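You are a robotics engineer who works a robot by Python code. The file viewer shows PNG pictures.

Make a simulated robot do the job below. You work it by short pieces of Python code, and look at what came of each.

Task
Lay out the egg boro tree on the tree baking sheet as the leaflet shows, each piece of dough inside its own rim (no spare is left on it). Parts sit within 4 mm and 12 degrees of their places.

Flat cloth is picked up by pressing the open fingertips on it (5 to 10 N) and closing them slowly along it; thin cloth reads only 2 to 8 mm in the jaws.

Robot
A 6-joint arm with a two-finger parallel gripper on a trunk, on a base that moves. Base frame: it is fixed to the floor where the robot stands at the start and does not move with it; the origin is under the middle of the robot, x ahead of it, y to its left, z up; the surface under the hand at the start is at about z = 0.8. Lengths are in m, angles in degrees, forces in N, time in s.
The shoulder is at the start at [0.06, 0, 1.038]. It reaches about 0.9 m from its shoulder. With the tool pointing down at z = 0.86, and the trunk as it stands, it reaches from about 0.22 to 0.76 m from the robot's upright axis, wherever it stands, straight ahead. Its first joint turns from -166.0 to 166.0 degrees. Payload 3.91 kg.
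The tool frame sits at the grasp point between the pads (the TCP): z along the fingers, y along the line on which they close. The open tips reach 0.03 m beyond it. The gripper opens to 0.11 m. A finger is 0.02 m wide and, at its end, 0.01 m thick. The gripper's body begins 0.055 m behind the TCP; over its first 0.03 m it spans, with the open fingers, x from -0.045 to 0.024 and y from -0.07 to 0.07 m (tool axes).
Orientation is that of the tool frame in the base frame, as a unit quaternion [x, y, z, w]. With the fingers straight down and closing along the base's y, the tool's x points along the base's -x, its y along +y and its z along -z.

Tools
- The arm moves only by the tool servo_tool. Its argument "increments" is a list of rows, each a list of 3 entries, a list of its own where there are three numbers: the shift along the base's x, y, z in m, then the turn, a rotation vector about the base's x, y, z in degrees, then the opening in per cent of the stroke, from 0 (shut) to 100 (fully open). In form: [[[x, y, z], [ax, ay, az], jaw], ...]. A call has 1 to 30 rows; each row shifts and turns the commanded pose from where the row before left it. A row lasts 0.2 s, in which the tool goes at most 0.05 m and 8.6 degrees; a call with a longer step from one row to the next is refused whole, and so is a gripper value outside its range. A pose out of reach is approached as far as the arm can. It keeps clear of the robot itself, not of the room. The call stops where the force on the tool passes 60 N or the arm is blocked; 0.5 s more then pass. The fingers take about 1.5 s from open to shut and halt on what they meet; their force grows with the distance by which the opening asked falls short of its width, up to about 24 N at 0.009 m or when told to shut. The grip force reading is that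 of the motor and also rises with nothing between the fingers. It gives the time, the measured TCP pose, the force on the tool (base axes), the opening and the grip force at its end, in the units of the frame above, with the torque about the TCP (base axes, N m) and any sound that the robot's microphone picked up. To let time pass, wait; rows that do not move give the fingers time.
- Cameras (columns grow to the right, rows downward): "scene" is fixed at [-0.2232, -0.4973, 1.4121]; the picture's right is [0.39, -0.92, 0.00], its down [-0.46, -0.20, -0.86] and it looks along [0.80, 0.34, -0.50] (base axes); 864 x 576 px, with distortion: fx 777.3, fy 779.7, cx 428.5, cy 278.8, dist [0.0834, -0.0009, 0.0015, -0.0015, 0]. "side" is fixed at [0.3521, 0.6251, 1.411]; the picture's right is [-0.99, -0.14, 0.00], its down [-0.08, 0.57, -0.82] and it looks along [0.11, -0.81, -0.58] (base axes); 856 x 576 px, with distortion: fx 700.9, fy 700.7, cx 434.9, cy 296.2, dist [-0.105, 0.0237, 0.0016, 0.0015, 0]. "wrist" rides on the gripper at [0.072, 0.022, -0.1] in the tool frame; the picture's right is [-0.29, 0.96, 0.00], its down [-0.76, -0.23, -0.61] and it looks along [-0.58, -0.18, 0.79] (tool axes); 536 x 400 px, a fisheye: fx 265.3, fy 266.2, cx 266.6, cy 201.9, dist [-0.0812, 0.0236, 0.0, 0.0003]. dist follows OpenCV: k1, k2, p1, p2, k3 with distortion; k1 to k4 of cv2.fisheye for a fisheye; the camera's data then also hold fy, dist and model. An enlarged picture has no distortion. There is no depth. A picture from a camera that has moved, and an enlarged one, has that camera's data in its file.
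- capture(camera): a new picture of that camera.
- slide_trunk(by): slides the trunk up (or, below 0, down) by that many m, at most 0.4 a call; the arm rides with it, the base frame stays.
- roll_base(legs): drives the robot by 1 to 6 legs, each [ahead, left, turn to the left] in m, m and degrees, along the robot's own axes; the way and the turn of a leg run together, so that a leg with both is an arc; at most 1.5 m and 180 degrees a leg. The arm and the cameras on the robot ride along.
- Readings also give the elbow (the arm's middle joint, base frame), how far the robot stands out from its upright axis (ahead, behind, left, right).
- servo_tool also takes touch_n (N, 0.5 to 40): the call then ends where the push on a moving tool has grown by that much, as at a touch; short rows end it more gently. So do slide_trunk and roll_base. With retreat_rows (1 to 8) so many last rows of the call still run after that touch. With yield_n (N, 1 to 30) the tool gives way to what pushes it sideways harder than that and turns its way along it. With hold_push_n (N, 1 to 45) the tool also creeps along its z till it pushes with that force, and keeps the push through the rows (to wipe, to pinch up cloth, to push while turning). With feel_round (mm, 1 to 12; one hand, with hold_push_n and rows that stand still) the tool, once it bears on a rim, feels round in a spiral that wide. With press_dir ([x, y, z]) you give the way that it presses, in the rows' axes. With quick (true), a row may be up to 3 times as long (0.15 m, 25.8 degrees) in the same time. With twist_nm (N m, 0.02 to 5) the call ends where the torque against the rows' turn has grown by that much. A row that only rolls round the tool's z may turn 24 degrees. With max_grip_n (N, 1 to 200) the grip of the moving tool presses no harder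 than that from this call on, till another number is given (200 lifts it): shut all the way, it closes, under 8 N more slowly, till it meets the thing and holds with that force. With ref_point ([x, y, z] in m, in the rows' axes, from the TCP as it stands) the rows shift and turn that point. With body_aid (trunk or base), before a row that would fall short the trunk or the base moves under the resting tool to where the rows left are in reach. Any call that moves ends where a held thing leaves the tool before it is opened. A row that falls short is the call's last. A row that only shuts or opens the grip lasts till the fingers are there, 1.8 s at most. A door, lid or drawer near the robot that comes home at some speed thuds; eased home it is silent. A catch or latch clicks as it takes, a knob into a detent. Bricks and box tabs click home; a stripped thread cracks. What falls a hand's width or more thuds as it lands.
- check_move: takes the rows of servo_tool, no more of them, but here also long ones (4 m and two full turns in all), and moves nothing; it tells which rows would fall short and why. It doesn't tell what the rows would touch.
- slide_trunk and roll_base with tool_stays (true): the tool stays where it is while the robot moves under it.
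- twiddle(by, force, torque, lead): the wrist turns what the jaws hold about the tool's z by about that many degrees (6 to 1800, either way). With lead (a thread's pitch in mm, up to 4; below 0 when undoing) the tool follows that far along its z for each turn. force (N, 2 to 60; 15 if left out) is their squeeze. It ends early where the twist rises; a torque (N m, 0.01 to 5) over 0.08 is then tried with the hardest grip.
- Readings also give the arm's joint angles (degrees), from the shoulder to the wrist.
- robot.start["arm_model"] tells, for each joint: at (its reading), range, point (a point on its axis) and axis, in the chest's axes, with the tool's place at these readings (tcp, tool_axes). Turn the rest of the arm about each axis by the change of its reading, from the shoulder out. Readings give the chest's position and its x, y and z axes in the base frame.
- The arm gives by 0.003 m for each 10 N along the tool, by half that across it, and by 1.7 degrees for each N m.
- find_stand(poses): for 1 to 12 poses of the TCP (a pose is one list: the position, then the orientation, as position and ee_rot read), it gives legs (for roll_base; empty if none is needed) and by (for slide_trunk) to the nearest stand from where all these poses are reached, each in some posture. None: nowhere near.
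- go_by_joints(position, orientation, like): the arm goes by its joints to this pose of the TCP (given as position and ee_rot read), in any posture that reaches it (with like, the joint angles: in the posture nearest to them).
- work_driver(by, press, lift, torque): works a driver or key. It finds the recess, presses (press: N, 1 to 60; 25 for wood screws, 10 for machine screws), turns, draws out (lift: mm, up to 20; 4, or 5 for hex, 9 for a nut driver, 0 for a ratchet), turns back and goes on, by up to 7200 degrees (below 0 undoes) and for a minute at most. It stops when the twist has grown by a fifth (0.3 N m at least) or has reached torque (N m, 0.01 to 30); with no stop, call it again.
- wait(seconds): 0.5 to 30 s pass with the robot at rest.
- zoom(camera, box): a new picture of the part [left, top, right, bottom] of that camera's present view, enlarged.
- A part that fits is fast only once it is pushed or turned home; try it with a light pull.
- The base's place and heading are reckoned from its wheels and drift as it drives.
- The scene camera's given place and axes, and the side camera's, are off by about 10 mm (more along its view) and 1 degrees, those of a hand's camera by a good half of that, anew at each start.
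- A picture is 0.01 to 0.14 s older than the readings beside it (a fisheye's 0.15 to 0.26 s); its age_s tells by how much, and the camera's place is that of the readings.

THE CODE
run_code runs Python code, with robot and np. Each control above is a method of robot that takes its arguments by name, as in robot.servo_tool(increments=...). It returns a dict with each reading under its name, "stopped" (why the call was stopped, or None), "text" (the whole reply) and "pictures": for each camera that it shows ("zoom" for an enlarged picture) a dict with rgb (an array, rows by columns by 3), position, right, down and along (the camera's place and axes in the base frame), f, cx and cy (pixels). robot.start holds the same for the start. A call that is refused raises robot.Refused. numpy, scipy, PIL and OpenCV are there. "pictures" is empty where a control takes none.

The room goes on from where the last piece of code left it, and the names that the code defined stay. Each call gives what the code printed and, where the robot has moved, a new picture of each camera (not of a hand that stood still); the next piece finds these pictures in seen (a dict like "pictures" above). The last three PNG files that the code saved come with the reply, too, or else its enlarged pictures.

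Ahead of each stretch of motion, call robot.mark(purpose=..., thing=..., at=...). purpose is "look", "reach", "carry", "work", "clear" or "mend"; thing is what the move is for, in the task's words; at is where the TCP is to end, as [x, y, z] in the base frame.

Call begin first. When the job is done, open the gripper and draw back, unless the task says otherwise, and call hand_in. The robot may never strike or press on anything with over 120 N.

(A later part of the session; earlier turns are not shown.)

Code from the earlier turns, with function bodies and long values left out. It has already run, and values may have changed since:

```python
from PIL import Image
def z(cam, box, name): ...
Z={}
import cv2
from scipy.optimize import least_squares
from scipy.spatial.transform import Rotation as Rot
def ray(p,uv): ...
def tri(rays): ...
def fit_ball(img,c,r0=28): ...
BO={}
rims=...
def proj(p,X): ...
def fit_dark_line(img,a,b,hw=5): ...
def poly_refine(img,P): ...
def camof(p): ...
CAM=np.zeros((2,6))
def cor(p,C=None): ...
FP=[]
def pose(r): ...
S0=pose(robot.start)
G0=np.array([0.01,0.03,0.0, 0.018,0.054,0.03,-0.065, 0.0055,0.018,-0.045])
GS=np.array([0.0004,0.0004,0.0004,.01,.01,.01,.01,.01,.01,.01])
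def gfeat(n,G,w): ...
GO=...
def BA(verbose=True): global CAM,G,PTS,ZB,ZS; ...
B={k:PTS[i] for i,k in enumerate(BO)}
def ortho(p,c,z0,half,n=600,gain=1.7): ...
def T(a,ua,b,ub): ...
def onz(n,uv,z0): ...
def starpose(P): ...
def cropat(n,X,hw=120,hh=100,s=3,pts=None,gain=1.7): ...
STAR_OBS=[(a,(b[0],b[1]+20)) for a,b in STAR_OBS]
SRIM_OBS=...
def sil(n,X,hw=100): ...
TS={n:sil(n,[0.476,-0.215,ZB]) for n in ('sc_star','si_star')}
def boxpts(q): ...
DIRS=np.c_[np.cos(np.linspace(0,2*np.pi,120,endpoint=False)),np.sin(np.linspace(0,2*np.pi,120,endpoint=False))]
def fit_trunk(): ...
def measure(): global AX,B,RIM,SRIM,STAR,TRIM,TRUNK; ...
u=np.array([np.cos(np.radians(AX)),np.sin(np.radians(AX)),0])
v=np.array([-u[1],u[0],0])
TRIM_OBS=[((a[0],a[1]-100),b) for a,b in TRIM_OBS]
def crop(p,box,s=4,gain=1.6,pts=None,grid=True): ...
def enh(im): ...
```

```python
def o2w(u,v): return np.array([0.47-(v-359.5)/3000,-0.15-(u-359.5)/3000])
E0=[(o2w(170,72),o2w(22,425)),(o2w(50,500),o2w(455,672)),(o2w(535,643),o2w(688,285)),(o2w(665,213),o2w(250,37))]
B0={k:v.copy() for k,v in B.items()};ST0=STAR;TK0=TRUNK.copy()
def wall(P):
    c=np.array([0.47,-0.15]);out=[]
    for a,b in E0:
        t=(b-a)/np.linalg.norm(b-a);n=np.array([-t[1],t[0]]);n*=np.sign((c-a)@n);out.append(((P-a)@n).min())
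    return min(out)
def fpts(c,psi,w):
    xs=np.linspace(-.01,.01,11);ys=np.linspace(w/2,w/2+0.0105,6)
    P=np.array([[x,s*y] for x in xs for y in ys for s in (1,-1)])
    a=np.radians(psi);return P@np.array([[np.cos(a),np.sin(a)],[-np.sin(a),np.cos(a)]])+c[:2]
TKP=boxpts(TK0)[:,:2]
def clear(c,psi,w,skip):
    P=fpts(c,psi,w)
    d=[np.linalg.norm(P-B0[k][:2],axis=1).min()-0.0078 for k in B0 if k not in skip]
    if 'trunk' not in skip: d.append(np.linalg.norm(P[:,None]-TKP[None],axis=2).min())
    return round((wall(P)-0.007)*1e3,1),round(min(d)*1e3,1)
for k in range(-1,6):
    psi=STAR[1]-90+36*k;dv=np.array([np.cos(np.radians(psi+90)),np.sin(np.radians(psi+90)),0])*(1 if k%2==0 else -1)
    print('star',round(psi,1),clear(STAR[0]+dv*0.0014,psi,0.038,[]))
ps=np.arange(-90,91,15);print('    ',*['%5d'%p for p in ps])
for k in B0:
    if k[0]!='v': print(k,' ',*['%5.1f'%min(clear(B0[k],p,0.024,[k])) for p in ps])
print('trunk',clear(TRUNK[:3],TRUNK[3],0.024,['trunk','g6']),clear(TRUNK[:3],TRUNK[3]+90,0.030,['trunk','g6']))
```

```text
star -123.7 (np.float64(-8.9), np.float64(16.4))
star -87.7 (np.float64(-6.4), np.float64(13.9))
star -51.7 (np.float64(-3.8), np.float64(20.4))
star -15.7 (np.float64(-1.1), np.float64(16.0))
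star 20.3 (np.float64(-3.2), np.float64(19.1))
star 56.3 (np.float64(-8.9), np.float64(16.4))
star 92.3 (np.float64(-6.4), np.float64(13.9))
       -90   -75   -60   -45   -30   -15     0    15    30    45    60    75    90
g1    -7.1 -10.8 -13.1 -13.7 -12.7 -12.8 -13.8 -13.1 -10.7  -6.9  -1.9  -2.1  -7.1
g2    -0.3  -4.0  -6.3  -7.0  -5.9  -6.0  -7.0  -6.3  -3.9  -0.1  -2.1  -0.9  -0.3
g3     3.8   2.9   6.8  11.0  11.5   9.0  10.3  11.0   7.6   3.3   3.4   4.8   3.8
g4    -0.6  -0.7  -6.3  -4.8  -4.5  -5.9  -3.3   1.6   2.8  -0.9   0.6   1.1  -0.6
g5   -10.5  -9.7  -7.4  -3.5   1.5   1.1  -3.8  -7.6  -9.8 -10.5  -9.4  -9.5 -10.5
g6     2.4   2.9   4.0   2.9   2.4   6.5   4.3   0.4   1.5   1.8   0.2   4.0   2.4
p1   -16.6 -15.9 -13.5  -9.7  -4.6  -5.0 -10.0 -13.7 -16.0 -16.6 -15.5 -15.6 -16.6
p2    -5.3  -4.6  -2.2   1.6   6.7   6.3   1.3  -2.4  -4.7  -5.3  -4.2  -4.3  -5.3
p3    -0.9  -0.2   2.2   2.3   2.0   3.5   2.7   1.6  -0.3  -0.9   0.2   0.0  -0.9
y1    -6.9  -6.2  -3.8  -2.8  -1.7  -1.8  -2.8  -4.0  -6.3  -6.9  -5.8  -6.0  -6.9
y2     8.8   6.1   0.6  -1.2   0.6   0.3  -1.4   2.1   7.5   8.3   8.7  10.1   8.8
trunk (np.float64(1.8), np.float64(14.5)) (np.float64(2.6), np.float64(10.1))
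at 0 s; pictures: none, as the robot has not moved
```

```python
CMD={'p':np.array(robot.start['position'],float),'psi':0.0,'jaw':100.0}
def yaw(r):
    R=Rot.from_quat(r['ee_rot']).as_matrix();return np.degrees(np.arctan2(-R[0,1],R[1,1]))
CMD['psi']=yaw(robot.start);print(CMD)
def jawp(w): return float(np.clip(w/0.11*100,0,100))
def bez(C,n=400):
    from scipy.special import comb
    C=np.array(C,float);t=np.linspace(0,1,n)[:,None];m=len(C)-1
    return sum(comb(m,i)*t**i*(1-t)**(m-i)*C[i] for i in range(m+1))
def rows_for(path,psi,jaw,vmax=0.042,turn=(0.0,0.9),jw=(0.0,0.7),nmin=3):
    s=np.r_[0,np.cumsum(np.linalg.norm(np.diff(path,axis=0),axis=1))];L=s[-1]
    n=nmin
    while True:
        t=np.arange(n+1)/n;f=0.5-0.5*np.cos(np.pi*t)
        P=np.stack([np.interp(f*L,s,path[:,i]) for i in range(3)],1)
        g=np.clip((f-turn[0])/(turn[1]-turn[0]),0,1);A=CMD['psi']+(psi-CMD['psi'])*g
        if np.linalg.norm(np.diff(P,axis=0),axis=1).max()<=vmax and np.abs(np.diff(A)).max()<=8.3: break
        n+=1
    J=CMD['jaw']+(jaw-CMD['jaw'])*np.clip((f-jw[0])/(jw[1]-jw[0]),0,1)
    return [[[float(x) for x in P[i+1]-P[i]],[0,0,float(A[i+1]-A[i])],float(J[i+1])] for i in range(n)]
def run(rows,**kw):
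    global LAST
    r=robot.servo_tool(increments=rows,**kw);LAST=r
    CMD['p']=CMD['p']+np.sum([x[0] for x in rows],0);CMD['psi']+=sum(x[1][2] for x in rows);CMD['jaw']=rows[-1][2]
    p,R,w=pose(r)
    print('t',r['clock'],'stop',r['stopped'],'pos',p,'err mm',np.round((p-CMD['p'])*1e3,1),'yaw',round(yaw(r),2),'z-axis',R[:,2],'w',w,'gf',r['gripper_force'],'F',r['ft_force'],'rows',len(rows))
    for l in r['text'].split('\n'):
        if 'sound' in l or 'heard' in l: print(l)
    return r
psi=STAR[1]-90+72
dv=np.array([np.cos(np.radians(psi+90)),np.sin(np.radians(psi+90)),0])
tgt=STAR[0]+dv*0.0014+[0,0,0.03+0.014]
rows=rows_for(bez([CMD['p'],[tgt[0]-0.02,tgt[1]-0.02,1.02],tgt+[0,0,0.08],tgt]),psi,jawp(0.036))
print(robot.check_move(increments=rows)['text'])
robot.mark(purpose='reach',thing='star',at=[float(x) for x in tgt-[0,0,0.02]])
r=run(rows,max_grip_n=5);print(r['text'])
def rawuv(cam,X):
    p=robot.start['pictures'][cam];q=cor(p);X=np.array(X)-q['position'];x=X@q['right']/(X@q['along']);y=X@q['down']/(X@q['along'])
    k=p['dist'];r2=x*x+y*y;d=1+k[0]*r2+k[1]*r2*r2
    return np.array([p['cx']+p['f']*x*d,p['cy']+p['fy']*y*d])
def zat(cam,X,hw=72):
    u,v=rawuv(cam,X);hh=hw*2/3
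    return robot.zoom(camera=cam,box=[int(u-hw),int(v-hh),int(u+hw),int(v+hh)])['pictures']['zoom']
S1=pose(r)
Z['sc_g1']=zat('scene',S1[0]+[0,0,0.012],105);Z['si_g1']=zat('side',S1[0]+[0,0,0.012],100)
Image.fromarray(Z['sc_g1']['rgb']).save('a.png');Image.fromarray(Z['si_g1']['rgb']).save('b.png')
```

```text
{'p': array([ 0.2847, -0.3384,  1.0677]), 'psi': np.float64(0.11459140623778596), 'jaw': 100.0}
every row is in reach
t 3.6 stop None pos [ 0.3999 -0.1787  0.8638] err mm [0.2 0.5 1.4] yaw -15.87 z-axis [-0.0059  0.0008 -1.    ] w 0.059 gf 0.1 F [-0.1, -0.9, -0.5] rows 12
clock: 3.6
position: [0.3999, -0.1787, 0.8638]
ee_rot: [0.138, 0.99, 0.0, -0.003]
ft_force: [-0.1, -0.9, -0.5]
torque: [-0.02, -0.06, 0.0]
gripper_width: 0.059
gripper_force: 0.1
joint angles: [27.7, 36.9, 0.0, 103.8, -0.1, 39.6, -11.9]
elbow: [0.234, -0.0889, 1.3492]
joints allow a turn about the tool's z of: [180.0, -160.0]
trunk travel left (down, up): [-0.478, 0.112]
robot x, y, heading: [-0.0002, 0.0007, -0.1]
stands out: [0.459, 0.296, 0.296, 0.296]
chest position: [0.0009, -0.0, 1.0374]
chest axes: [[1.0, 0.0, -0.0006], [0.0, 1.0, 0.0], [0.0006, 0.0, 1.0]]
at 4 s; pictures: scene, wrist, side, a.png, b.png
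```

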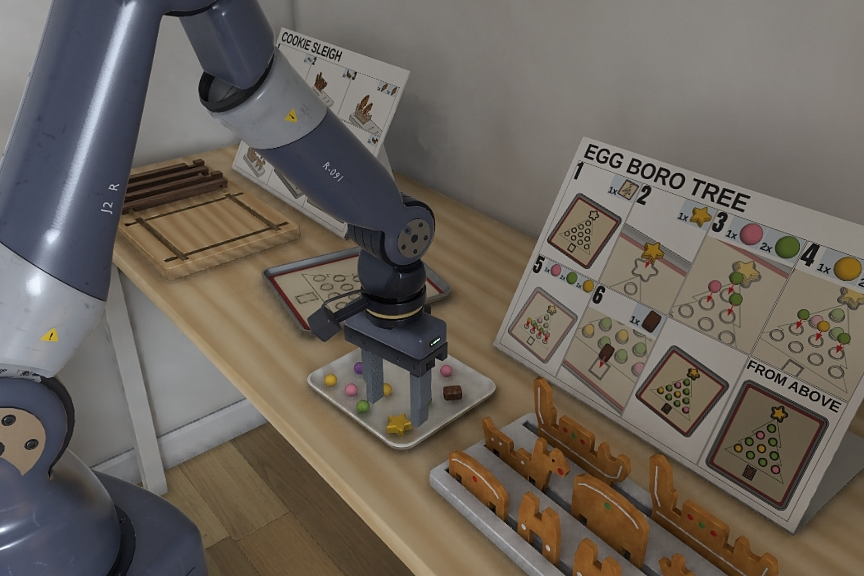

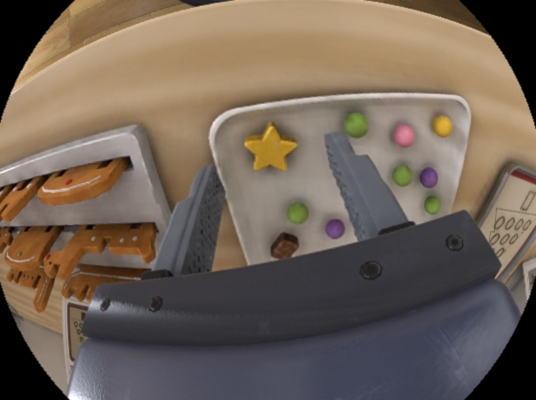

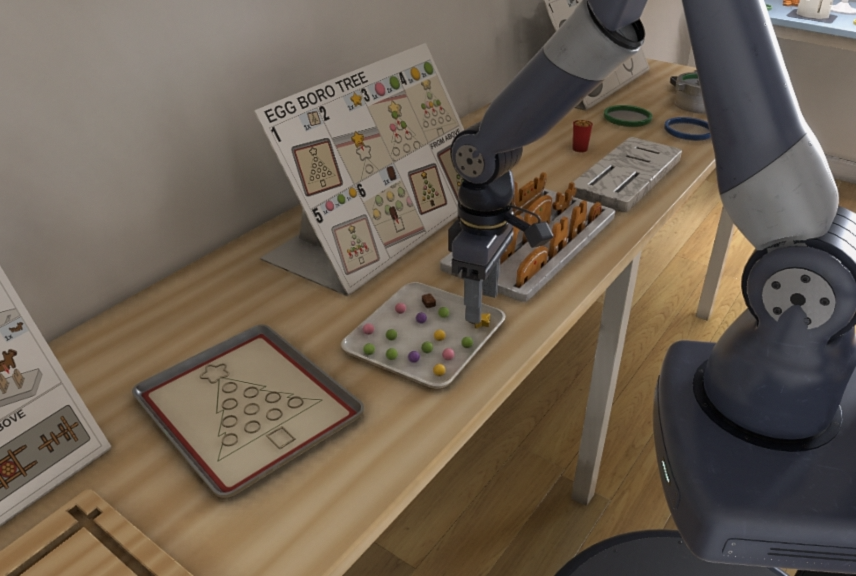

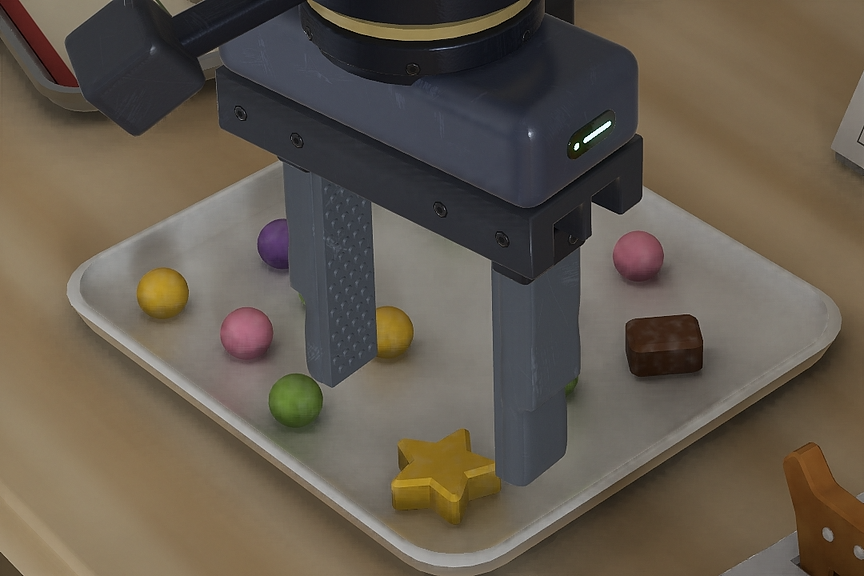

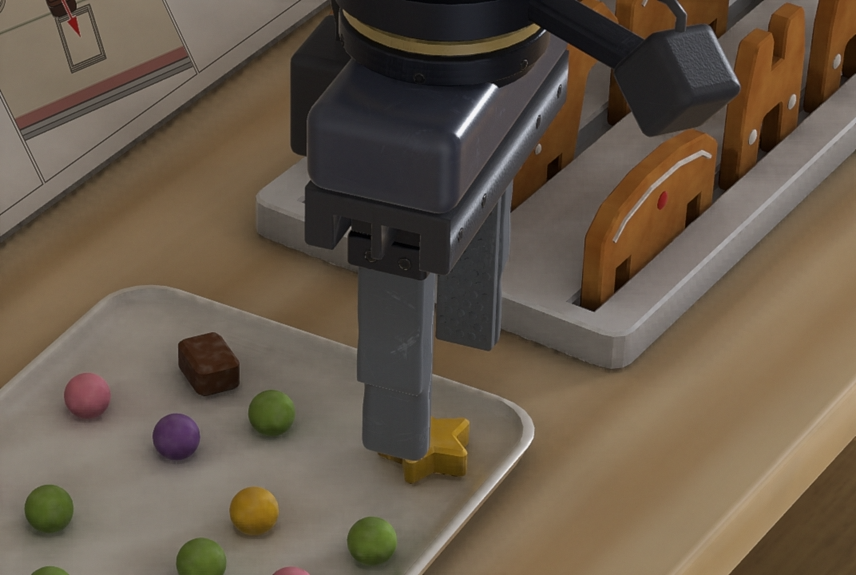

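```python
r=robot.capture(camera='wrist');print(r['text'],r.keys())
def gpts(S,fs): return np.array([S[0]+S[1]@gfeat(f,G,S[2]) for f in fs])
FS=[('pad',1,1),('pad',-1,1),('pad',1,-1),('pad',-1,-1),('so',0,1),('si',0,1),('si',0,-1),('so',0,-1),('fs',-1,1),('fs',1,1)]
for n in ('sc_g1','si_g1'): print(n);print(np.round(proj(cor(Z[n]),gpts(S1,FS)).T,1))
Z['sc_g1b']=zat('scene',S1[0]+[0,0,0.012],105);Z['si_g1b']=zat('side',S1[0]+[0,0,0.012],100)
Image.fromarray(Z['sc_g1b']['rgb']).save('a.png');Image.fromarray(Z['si_g1b']['rgb']).save('b.png');Image.fromarray(r['pictures']['wrist']['rgb']).save('c.png')
W1=r['pictures']['wrist']
```

```text
taken dict_keys(['stopped', 'text', 'taken', 'pictures'])
sc_g1
[[332.9 378.8 495.  540.2 242.  298.  440.8 502.2 318.  290.8]
 [388.6 355.5 476.  440.4 113.8 140.9 210.2 240.  114.7 131.9]]
si_g1
[[421.4 365.  485.7 431.4 452.8 476.8 531.9 553.2 362.6 396.2]
 [454.8 440.6 354.7 341.8 241.8 207.3 128.1  97.5 263.1 270.8]]
at 5 s; pictures: a.png, b.png, c.png
```

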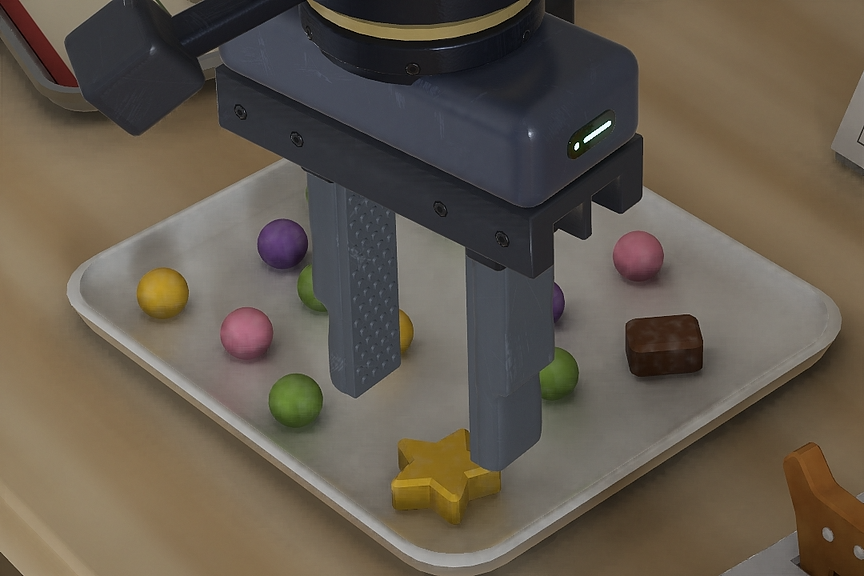

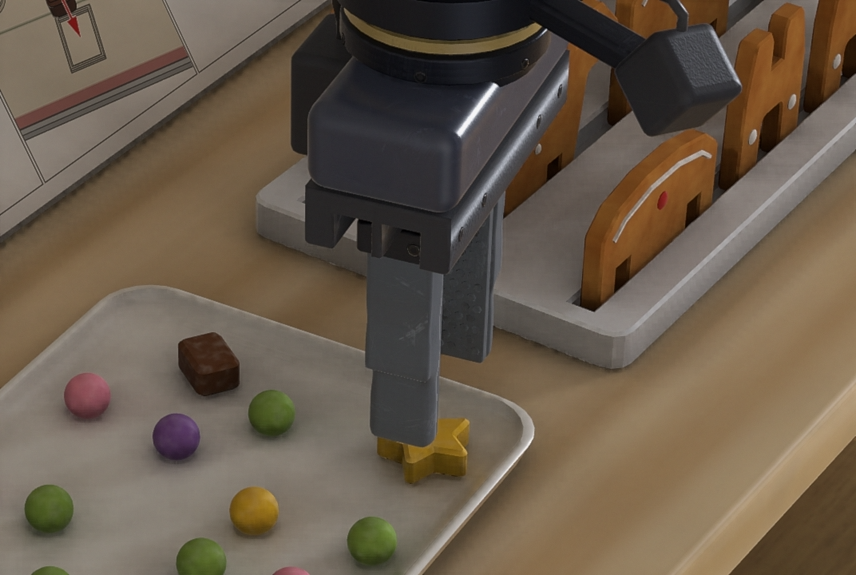

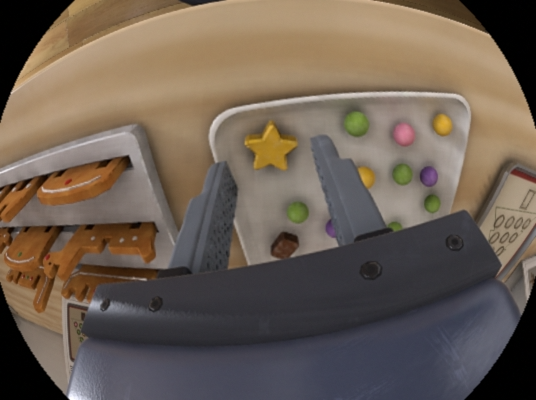

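```python
r=robot.wait(seconds=0.5);S1=pose(r);print(r['text'])
Z['sc_g1']=zat('scene',S1[0]+[0,0,0.022],84);Z['si_g1']=zat('side',S1[0]+[0,0,0.025],76)
def sheet_of(n,X,hw=18,s=7,gain=2.6):
    p=Z[n] if isinstance(n,str) else n
    out=[];H,W=p['rgb'].shape[:2]
    im=np.pad(np.clip(p['rgb']*float(gain),0,255).astype(np.uint8),((60,60),(60,60),(0,0)))
    for u,v in proj(cor(p),X):
        U,V=int(round(u)),int(round(v))
        if not(-40<U<W+40 and -40<V<H+40): out.append(np.zeros(((2*hw+1)*s,)*2+(3,),np.uint8));continue
        c=cv2.resize(im[V+60-hw:V+61+hw,U+60-hw:U+61+hw],None,fx=s,fy=s,interpolation=cv2.INTER_CUBIC)
        m=int((hw+.5)*s)
        for k in range(-15,16,5):
            for j in range(-15,16,5): cv2.circle(c,(m+k*s,m+j*s),2 if k==j==0 else 1,(255,0,0) if k==j==0 else (0,255,255),-1)
        cv2.putText(c,f'{U},{V}',(3,14),0,0.5,(255,255,0),1,cv2.LINE_AA);c[:,0]=255;c[0]=255
        out.append(c)
    return np.hstack(out)
X=gpts(S1,FS)
Image.fromarray(np.vstack([sheet_of('sc_g1',X[:4],gain=1.8),sheet_of('sc_g1',X[4:8]),sheet_of('si_g1',X[:4],gain=1.8),sheet_of('si_g1',X[4:8])])).save('a.png')
```

```text
clock: 5.3
position: [0.4003, -0.1791, 0.864]
ee_rot: [0.138, 0.99, 0.001, -0.002]
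ft_force: [-0.3, -0.1, -0.6]
mean force: [-0.49, 0.21, -0.16]
torque: [-0.04, -0.03, -0.02]
gripper_width: 0.0385
gripper_force: 0.1
joint angles: [27.9, 36.8, 0.0, 103.8, 0.2, 39.6, -12.2]
elbow: [0.2313, -0.093, 1.3445]
trunk travel left (down, up): [-0.478, 0.112]
robot x, y, heading: [-0.0002, 0.0007, -0.1]
stands out: [0.459, 0.296, 0.296, 0.296]
chest position: [0.0009, -0.0, 1.0374]
chest axes: [[1.0, 0.0, -0.0006], [0.0, 1.0, 0.0], [0.0006, 0.0, 1.0]]
at 5 s; pictures: scene, wrist, side, a.png
```

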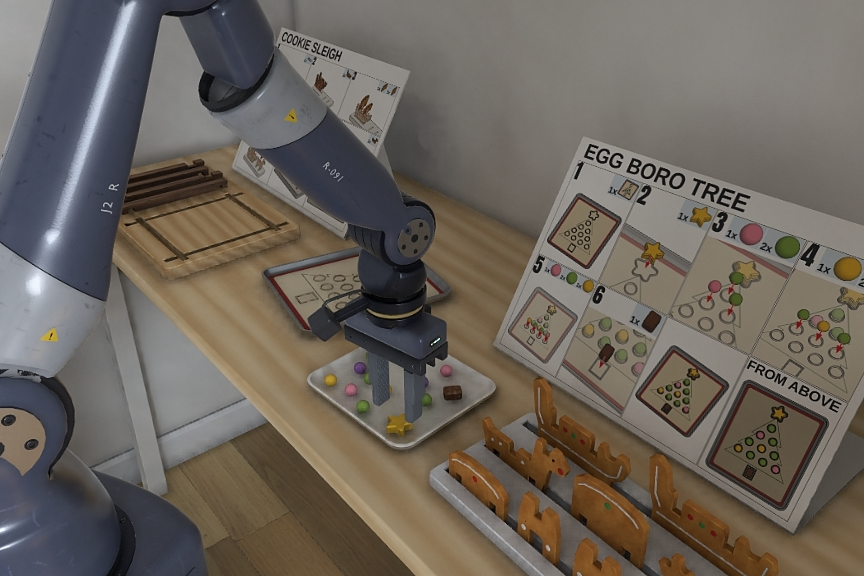

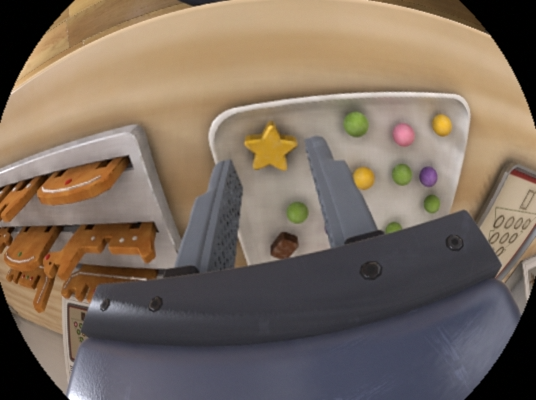

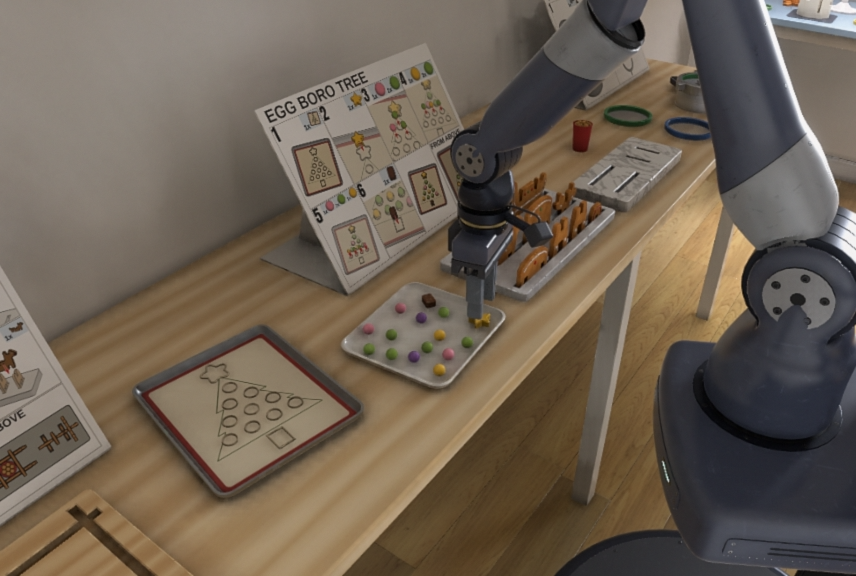

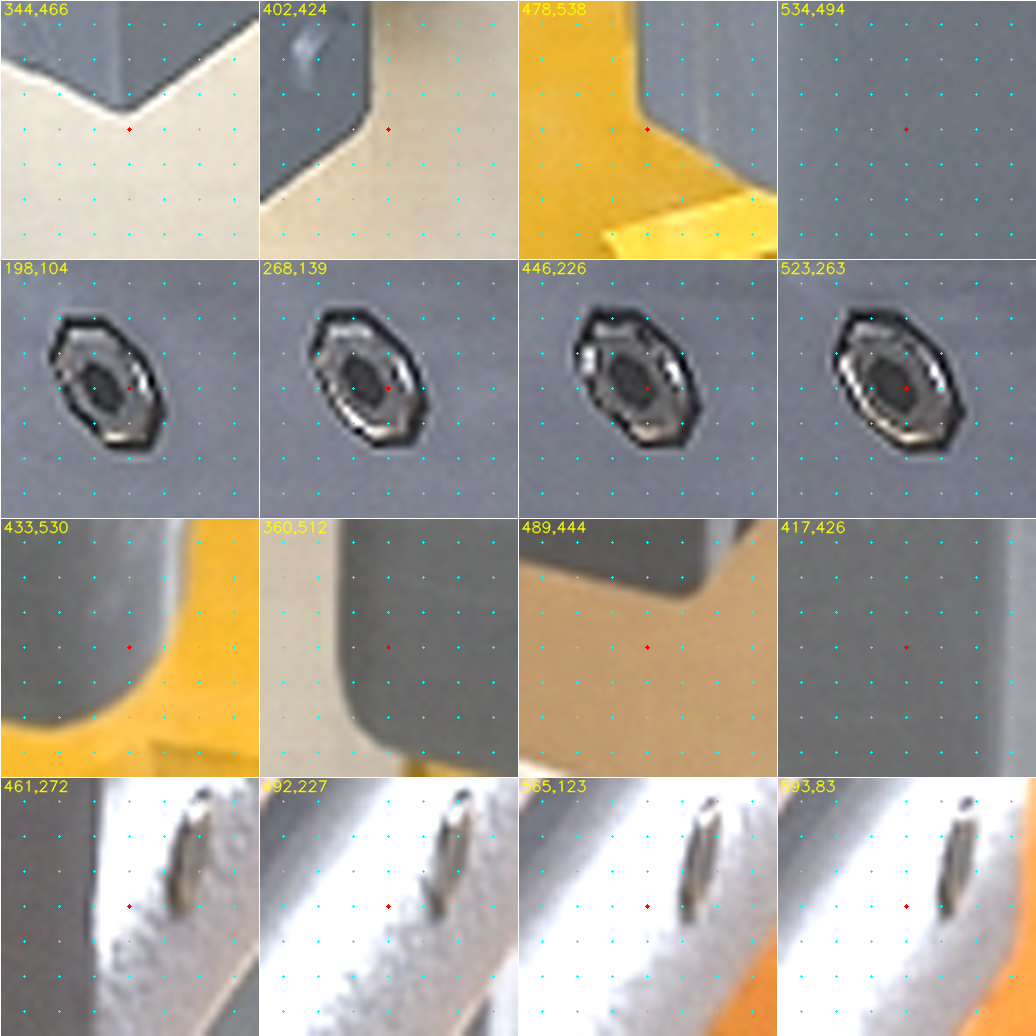

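```python
for ft,uv in [(('pad',1,1),(343.3,464.3)),(('pad',-1,1),(399.5,423.3)),(('pad',1,-1),(477,536.3)),(('so',0,1),(194.5,103.6)),(('si',0,1),(264.7,138)),(('si',0,-1),(444,225)),(('so',0,-1),(521.3,262.3))]: GO.append((S1,'sc_g1',ft,uv,0.7))
for ft,uv in [(('pad',1,-1),(496,437.3)),(('so',0,1),(469.5,265)),(('si',0,1),(501,219.7)),(('si',0,-1),(572.6,116.5)),(('so',0,-1),(600.4,76.3))]: GO.append((S1,'si_g1',ft,uv,1.0))
WC=np.zeros(6)
W0=robot.start['pictures']['wrist']
WT=S0[1].T@(W0['position']-S0[0]);WR=S0[1].T@np.c_[W0['right'],W0['down'],W0['along']];U_,_,V_=np.linalg.svd(WR);WR=U_@V_;print(WT,WR)
def wproj_t(Xt,wc=None):
    wc=WC if wc is None else wc
    Xc=(np.atleast_2d(Xt)-WT-wc[:3])@(Rot.from_rotvec(wc[3:]).as_matrix()@WR)
    rr=np.hypot(Xc[:,0],Xc[:,1]);th=np.arctan2(rr,Xc[:,2]);k=W0['dist']
    td=th*(1+k[0]*th**2+k[1]*th**4+k[2]*th**6+k[3]*th**8)
    return np.c_[W0['cx']+W0['f']*td*Xc[:,0]/rr,W0['cy']+W0['fy']*td*Xc[:,1]/rr]
def wproj(S,X,wc=None): return wproj_t((np.atleast_2d(X)-S[0])@S[1],wc)
W1=seen['wrist'];WO=[];WG=[]
names_b=list(BO)
for k,uv,r0 in [('g5',(355,123),13),('p3',(403,133),12),('y1',(442,125),10.5),('g4',(402,173),10.5),('v1',(428,176),9.5),('g2',(431,203),8.5),('g6',(297,212),11)]:
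    c,rr=fit_ball(W1['rgb'],uv,r0);print(k,c,rr,wproj(S1,B[k]));WO.append((S1,names_b.index(k),c,0.4))
for ft,uv in [(('so',0,1),(454.5,242.5)),(('si',0,1),(370.5,270)),(('si',0,-1),(155.5,303.5)),(('so',0,-1),(105,304.5))]: WG.append((0.0,ft,uv,1.0));print(wproj_t(gfeat(ft,G,0)),uv)
def BA(verbose=True):
    global CAM,G,ZB,ZS,PTS,WC,DS
    X0=np.array([tri([ray(cor(Z[f[1]]),f[2]),ray(cor(Z[f[3]]),f[4])])[0] for f in FP])
    names=set([f[1] for f in FP]+[f[3] for f in FP]+[g[1] for g in GO])
    ids=[]
    for g in GO+WO:
        if id(g[0]) not in ids: ids.append(id(g[0]))
    nP=len(FP)*3
    def res(x,parts=False):
        C=x[:12].reshape(2,6);G=x[12:22];zb,zs=x[22:24];wc=x[24:30];P=x[30:30+nP].reshape(-1,3);D=x[30+nP:].reshape(-1,6)
        cs={n:cor(Z[n],C) for n in names};DR=Rot.from_rotvec(D[:,3:]).as_matrix()
        def adj(S): i=ids.index(id(S));return S[0]+D[i,:3],DR[i]@S[1],S[2]
        r1=[];r2=[];r3=[];r5=[]
        for f,X in zip(FP,P):
            r1+=list((proj(cs[f[1]],X)[0]-f[2])/f[5])+list((proj(cs[f[3]],X)[0]-f[4])/f[5])
            if f[0]=='ball': r2.append((X[2]-zb)/0.0001)
            if f[0]=='sheet': r2.append((X[2]-zs)/0.00005)
        for S,n,ft,uv,s in GO:
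            p,R,w=adj(S);r3+=list((proj(cs[n],p+R@gfeat(ft,G,w))[0]-uv)/s)
        for S,i,uv,s in WO: r5+=list((wproj(adj(S),P[i],wc)[0]-uv)/s)
        for w,ft,uv,s in WG: r5+=list((wproj_t(gfeat(ft,G,w),wc)[0]-uv)/s)
        r4=np.r_[C[:,:3].ravel()/0.01,C[:,3:].ravel()/np.radians(0.8),(G-G0)/GS,wc[:3]/0.005,wc[3:]/np.radians(0.5),D[:,:3].ravel()/0.0004,D[:,3:].ravel()/np.radians(0.12)]
        if parts: return r1,r2,r3,r4,r5
        return np.r_[r1,r2,r3,r4,r5]
    s=least_squares(res,np.r_[CAM.ravel(),G,ZB,ZS,WC,X0.ravel(),np.zeros(6*len(ids))],x_scale=1e-3,loss='soft_l1',f_scale=2,max_nfev=15)
    x=s.x;CAM=x[:12].reshape(2,6);G=x[12:22];ZB,ZS=x[22:24];WC=x[24:30];PTS=x[30:30+nP].reshape(-1,3);DS=x[30+nP:].reshape(-1,6)
    sd=np.sqrt(np.diag(np.linalg.pinv(s.jac.T@s.jac)))
    r1,r2,r3,r4,r5=res(x,True)
    print('cam',CAM[:,:3],np.degrees(CAM[:,3:]),'wc',WC[:3],np.degrees(WC[3:]));print('G',G,'zb,zs',ZB,ZS);print('sd ball',sd[30:33],'sd sheet',sd[69:72]);print('pose offs',np.c_[DS[:,:3]*1e3,np.degrees(DS[:,3:])].round(2))
    print('rms',[round(float(np.sqrt(np.mean(np.square(r)))),2) for r in (r1,r2,r3,r5)]);print(np.round(np.array(r3).reshape(-1,2).T,1));print(np.round(np.array(r5).reshape(-1,2).T,1))
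BA();measure()
Image.fromarray(crop(W1,[200,100,380,230],s=6,gain=1.4,pts=wproj(S1,np.r_[gpts(S1,FS[:4]),[STAR[0]],[T('sc_star',a,'si_star',b)[0] for a,b in STAR_OBS]]))).save('a.png')
```

```text
[ 0.0714  0.0205 -0.0986] [[-0.292  -0.76   -0.5806]
 [ 0.9564 -0.2313 -0.1783]
 [ 0.0012 -0.6073  0.7945]]
g5 [355.4729 123.5847] 12.19971571935619 [[349.1936 127.6681]]
p3 [403.0789 134.3228] 11.363310070855439 [[396.8157 137.1676]]
y1 [441.4464 124.6531] 10.224157572385131 [[435.4496 127.2558]]
g4 [401.6495 174.2238] 9.983967419489002 [[396.0813 176.1248]]
v1 [428.034  176.3613] 9.06596521259073 [[422.6658 177.9674]]
g2 [431.5508 203.6836] 8.162222910748484 [[426.806 204.777]]
g6 [296.7376 212.2077] 10.33377954634616 [[293.3627 213.5964]]
[[428.932  242.7238]] (454.5, 242.5)
[[349.3203 266.2549]] (370.5, 270)
[[159.7722 296.0982]] (155.5, 303.5)
[[113.1634 297.9571]] (105, 304.5)
cam [[-0.0056  0.0042 -0.0037]
 [-0.0025 -0.0154 -0.0039]] [[ 0.5179 -0.1838  0.336 ]
 [-0.0925 -0.3605  0.0965]] wc [-0.0041 -0.0032  0.0043] [-0.0624 -0.066  -0.0073]
G [ 0.0095  0.0292  0.0005  0.0234  0.0456  0.025  -0.0645  0.0054  0.0158 -0.0487] zb,zs 0.8135442956368676 0.8069759939317267
sd ball [0.0009 0.0006 0.0007] sd sheet [0.0014 0.001  0.0008]
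pose offs [[ 0.12  0.11 -0.42  0.03  0.    0.01]
 [-1.24 -0.21  0.65  0.06 -0.06  0.04]]
rms [0.26, 0.08, 0.5, 0.95]
[[ 0.2  0.1 -0.  -0.2  0.3 -0.4 -0.2 -0.   0.2 -0.2 -0.2 -0.2  0.2 -0.1 -0.1 -0.  -0.  -0.3 -1.6 -0.3 -0.4  0.1  0.3]
 [ 0.5  0.1 -0.2 -0.1 -1.  -0.1 -0.1  0.4  0.  -0.1 -0.1  0.2 -0.7  0.8 -1.  -1.2 -0.5 -0.   1.5  0.2  0.5  0.3  0.4]]
[[ 0.2  0.4  0.5  0.9  0.8  1.1  1.9 -2.  -2.1 -1.  -0.2]
 [ 1.4  0.1 -0.  -0.1 -0.5 -0.5  0.7 -0.2 -0.2 -0.3 -0.7]]
star (array([ 0.3995, -0.1804,  0.8184]), np.float64(2.2781581399889035), array([0.008 , 0.008 , 0.0081, 0.0078, 0.0078])) [np.float64(0.04), np.float64(0.15), np.float64(0.04), np.float64(0.07), np.float64(0.03)]
srim (array([ 0.7328, -0.0274,  0.8084]), np.float64(33.01794648104622), array([0.0114, 0.0109, 0.0113, 0.011 , 0.0113])) [np.float64(0.1), np.float64(0.08), np.float64(0.13), np.float64(0.31), np.float64(0.17)]
trim (array([0.61  , 0.0706, 0.8087]), np.float64(-39.756245765169545)) [0.0285 0.0216 0.0291 0.023 ] [np.float64(0.29), np.float64(0.14), np.float64(0.15), np.float64(0.22)]
axis -38.576925335925885 0.15709631850180042
trunk [  0.4776  -0.2163   0.8133 -59.8689   0.0214   0.0154   0.0109   0.0029   0.001 ] 0.4680852588606737
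at 5 s; pictures: a.png
```

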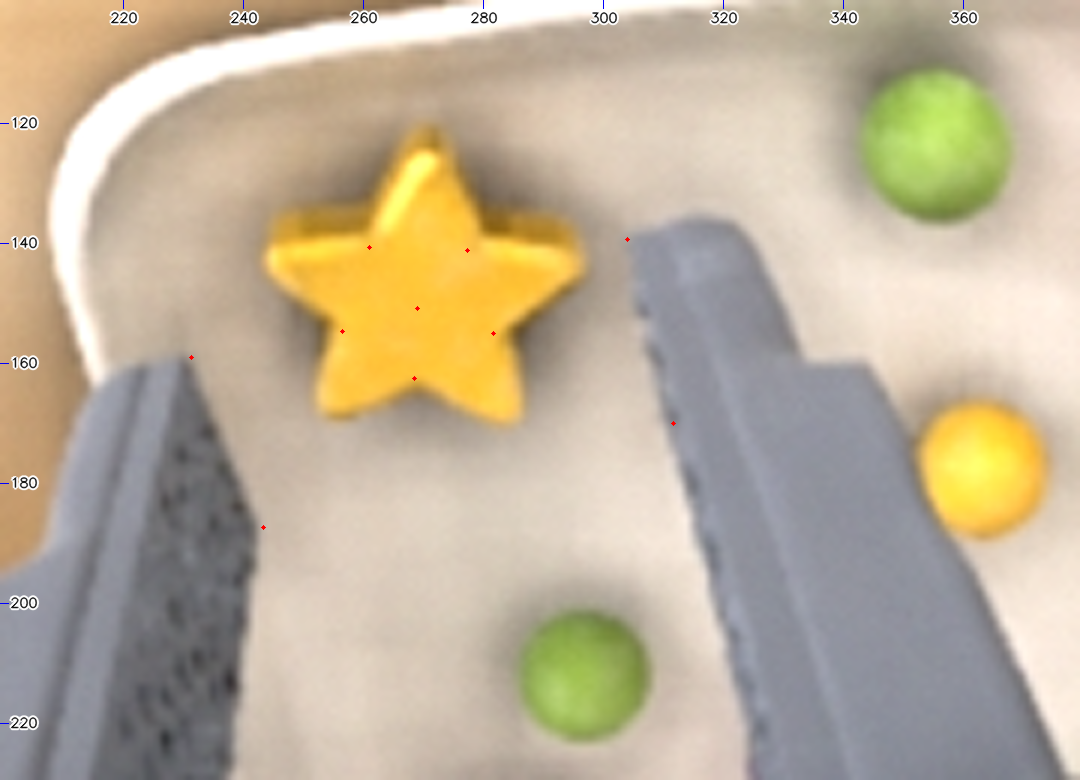

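```python
print(S1[1].T@(W1['position']-S1[0]))
import inspect
_ls=least_squares
def least_squares(f,x0,**kw):
    if len(x0)>100: return _ls(f,x0,method='lm',x_scale='jac')
    return _ls(f,x0,**kw)
WG+= [(S1[2],('pad',1,1),(304.5,138.2),0.7),(S1[2],('pad',1,-1),(230.3,158.8),0.7),(S1[2],('pad',-1,-1),(242.5,187),0.7)]
import time;t0=time.time();BA();measure();print(time.time()-t0)
```

```text
[ 0.0719  0.0221 -0.0981]
cam [[-0.0084  0.0044 -0.0024]
 [ 0.0005 -0.0101 -0.0023]] [[ 0.5285 -0.2047  0.2009]
 [-0.1123 -0.3716 -0.0606]] wc [-0.0039 -0.0039  0.0049] [-0.3365 -0.2783 -0.292 ]
G [ 0.0096  0.0297  0.0006  0.0235  0.0458  0.0251 -0.0642  0.0055  0.0155 -0.0484] zb,zs 0.8121065284013188 0.8055072238811817
sd ball [0.0006 0.0006 0.0005] sd sheet [0.001  0.0009 0.0006]
pose offs [[ 0.21 -0.07 -0.08  0.05  0.04 -0.04]
 [-0.2   0.08  0.09  0.   -0.03 -0.02]]
rms [0.25, 0.1, 0.37, 0.42]
[[ 0.2  0.1 -0.7  0.1  0.  -0.2  0.2 -0.1  0.2  0.   0.  -0.6 -0.1  0.3  0.1  0.4  0.1  0.  -0.7  0.3  0.   0.   0. ]
 [ 0.5  0.1 -0.8 -1.  -0.4  0.2  0.1  0.4 -0.1  0.1 -0.   0.3 -0.6  0.8  0.  -0.4 -0.5 -0.3  0.3  0.2  0.4  0.2  0.3]]
[[ 0.4  0.2  0.1  0.  -0.2 -0.4  0.6 -0.3  0.1 -0.5 -0.6 -0.8  0.5  0.2]
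 [ 0.8  0.   0.4 -0.3 -0.4 -0.5 -0.2 -0.3 -0.1  0.4 -0.   0.9 -0.4 -0. ]]
star (array([ 0.4007, -0.18  ,  0.817 ]), np.float64(2.129115968034853), array([0.008 , 0.008 , 0.0082, 0.0078, 0.0079])) [np.float64(0.05), np.float64(0.16), np.float64(0.06), np.float64(0.06), np.float64(0.04)]
srim (array([ 0.7363, -0.0269,  0.807 ]), np.float64(32.869352916394504), array([0.0115, 0.011 , 0.0113, 0.0111, 0.0114])) [np.float64(0.12), np.float64(0.05), np.float64(0.16), np.float64(0.29), np.float64(0.15)]
trim (array([0.6131, 0.0719, 0.8072]), np.float64(-39.91004727209088)) [0.0287 0.0218 0.0292 0.0231] [np.float64(0.29), np.float64(0.14), np.float64(0.15), np.float64(0.22)]
axis -38.72945910094213 0.15792352731413412
trunk [  0.4792  -0.2163   0.8119 -60.0173   0.0215   0.0155   0.011    0.0029   0.001 ] 0.44593643318867876
2.3674187660217285
at 5 s; pictures: none, as the robot has not moved
```

```python
def sync(r=None):
    r=r or LAST
    CMD['p']=np.array(r['position'],float);CMD['psi']=yaw(r)
LAST=r;sync()
psi=STAR[1]-90+72
dv=np.array([np.cos(np.radians(psi+90)),np.sin(np.radians(psi+90)),0])
tgt=STAR[0]+dv*0.0014;tgt[2]=0.8064+0.0042+0.03
robot.mark(purpose='reach',thing='star',at=[float(x) for x in tgt])
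r=run(rows_for(bez([CMD['p'],tgt+[0,0,0.015],tgt]),psi,jawp(0.036),vmax=0.009),touch_n=4)
S2=pose(r)
Z['sc_g2']=zat('scene',S2[0]+[0,0,-0.02],60);Z['si_g2']=zat('side',S2[0]+[0,0,-0.02],60)
Image.fromarray(np.hstack([cropat(n,STAR[0],170,140,2,pts=gpts(S2,FS[:4])) for n in ('sc_g2','si_g2')])).save('a.png')
print(S2[1].T@(STAR[0]-S2[0]))
```

```text
t 7.3 stop None pos [ 0.4009 -0.179   0.8398] err mm [-0.2 -0.3 -0.8] yaw -15.87 z-axis [-0.0037  0.0025 -1.    ] w 0.0353 gf 0.1 F [-0.1, 1.9, -0.7] rows 4
[-0.0002 -0.001   0.0228]
at 7 s; pictures: scene, wrist, side, a.png
```

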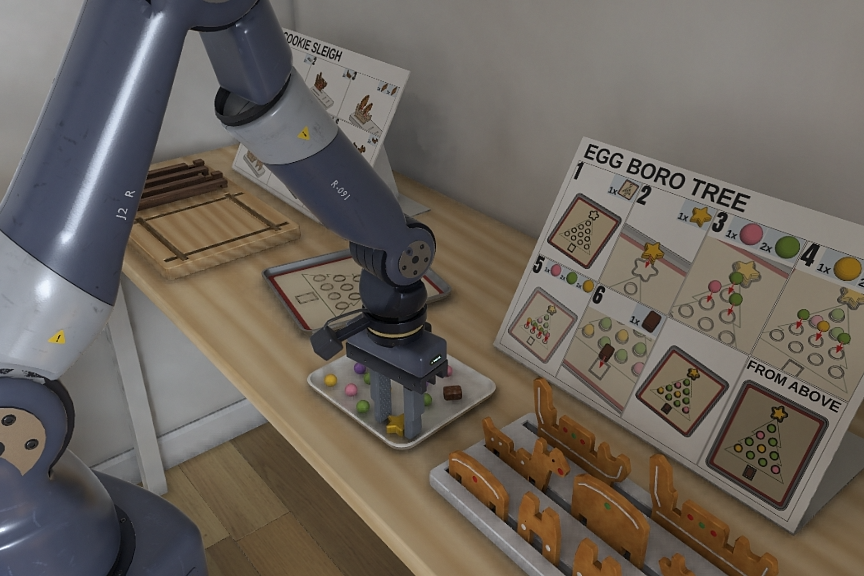

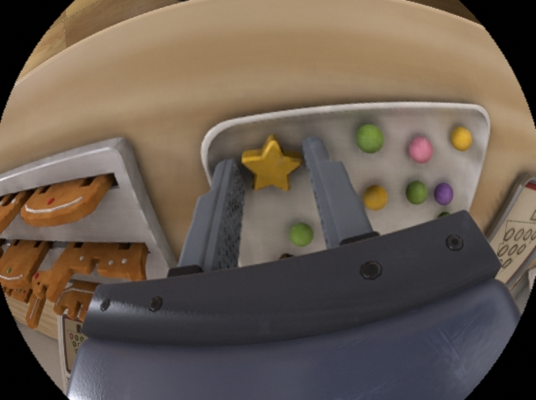

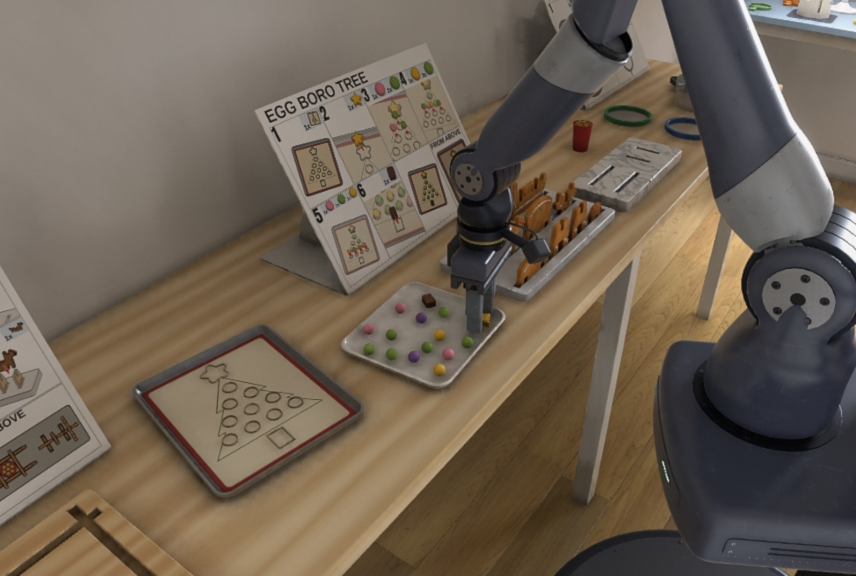

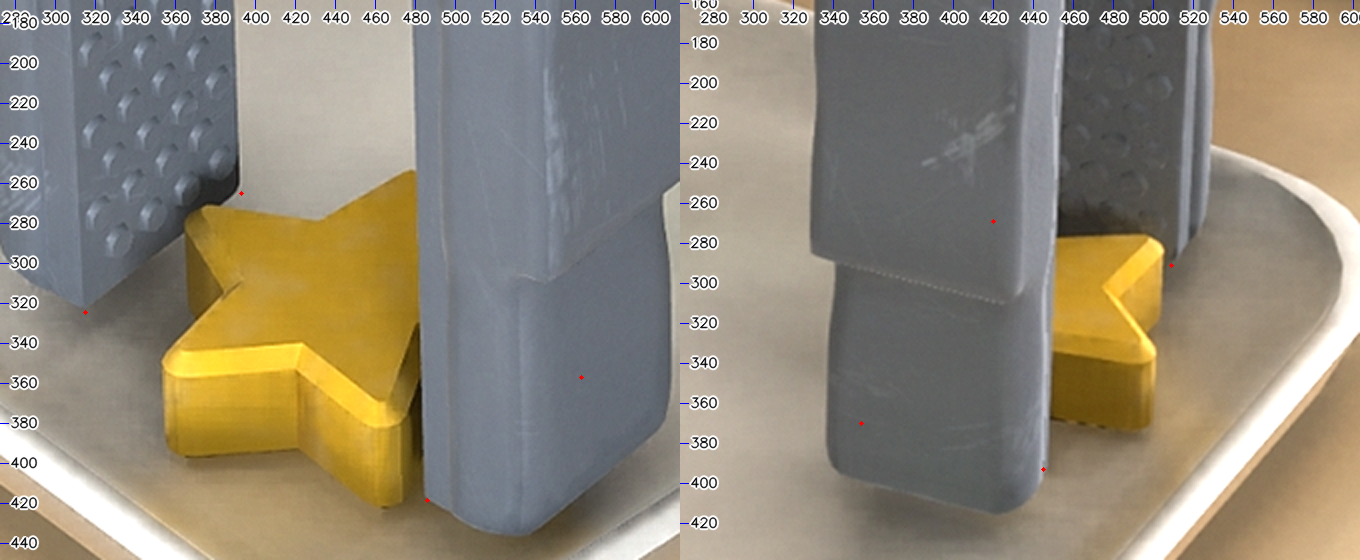

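```python
sync()
r=run([[[0,0,0],[0,0,0],0.0]],max_grip_n=5)
S3=pose(r)
Z['sc_g3']=zat('scene',S2[0]+[0,0,-0.02],60);Z['si_g3']=zat('side',S2[0]+[0,0,-0.02],60)
Image.fromarray(np.hstack([cropat(n,STAR[0],170,140,2,pts=gpts(S3,FS[:4])) for n in ('sc_g3','si_g3')])).save('a.png')
W3=robot.capture(camera='wrist')['pictures']['wrist']
Image.fromarray(crop(W3,[210,110,340,220],s=6,gain=1.4)).save('b.png')
```

```text
t 8.1 stop None pos [ 0.4008 -0.1795  0.8399] err mm [-0.1 -0.5  0.1] yaw -15.87 z-axis [-0.0057  0.0028 -1.    ] w 0.0314 gf 6.9 F [-0.5, 0.6, -0.1] rows 1
at 8 s; pictures: scene, wrist, side, a.png, b.png
```

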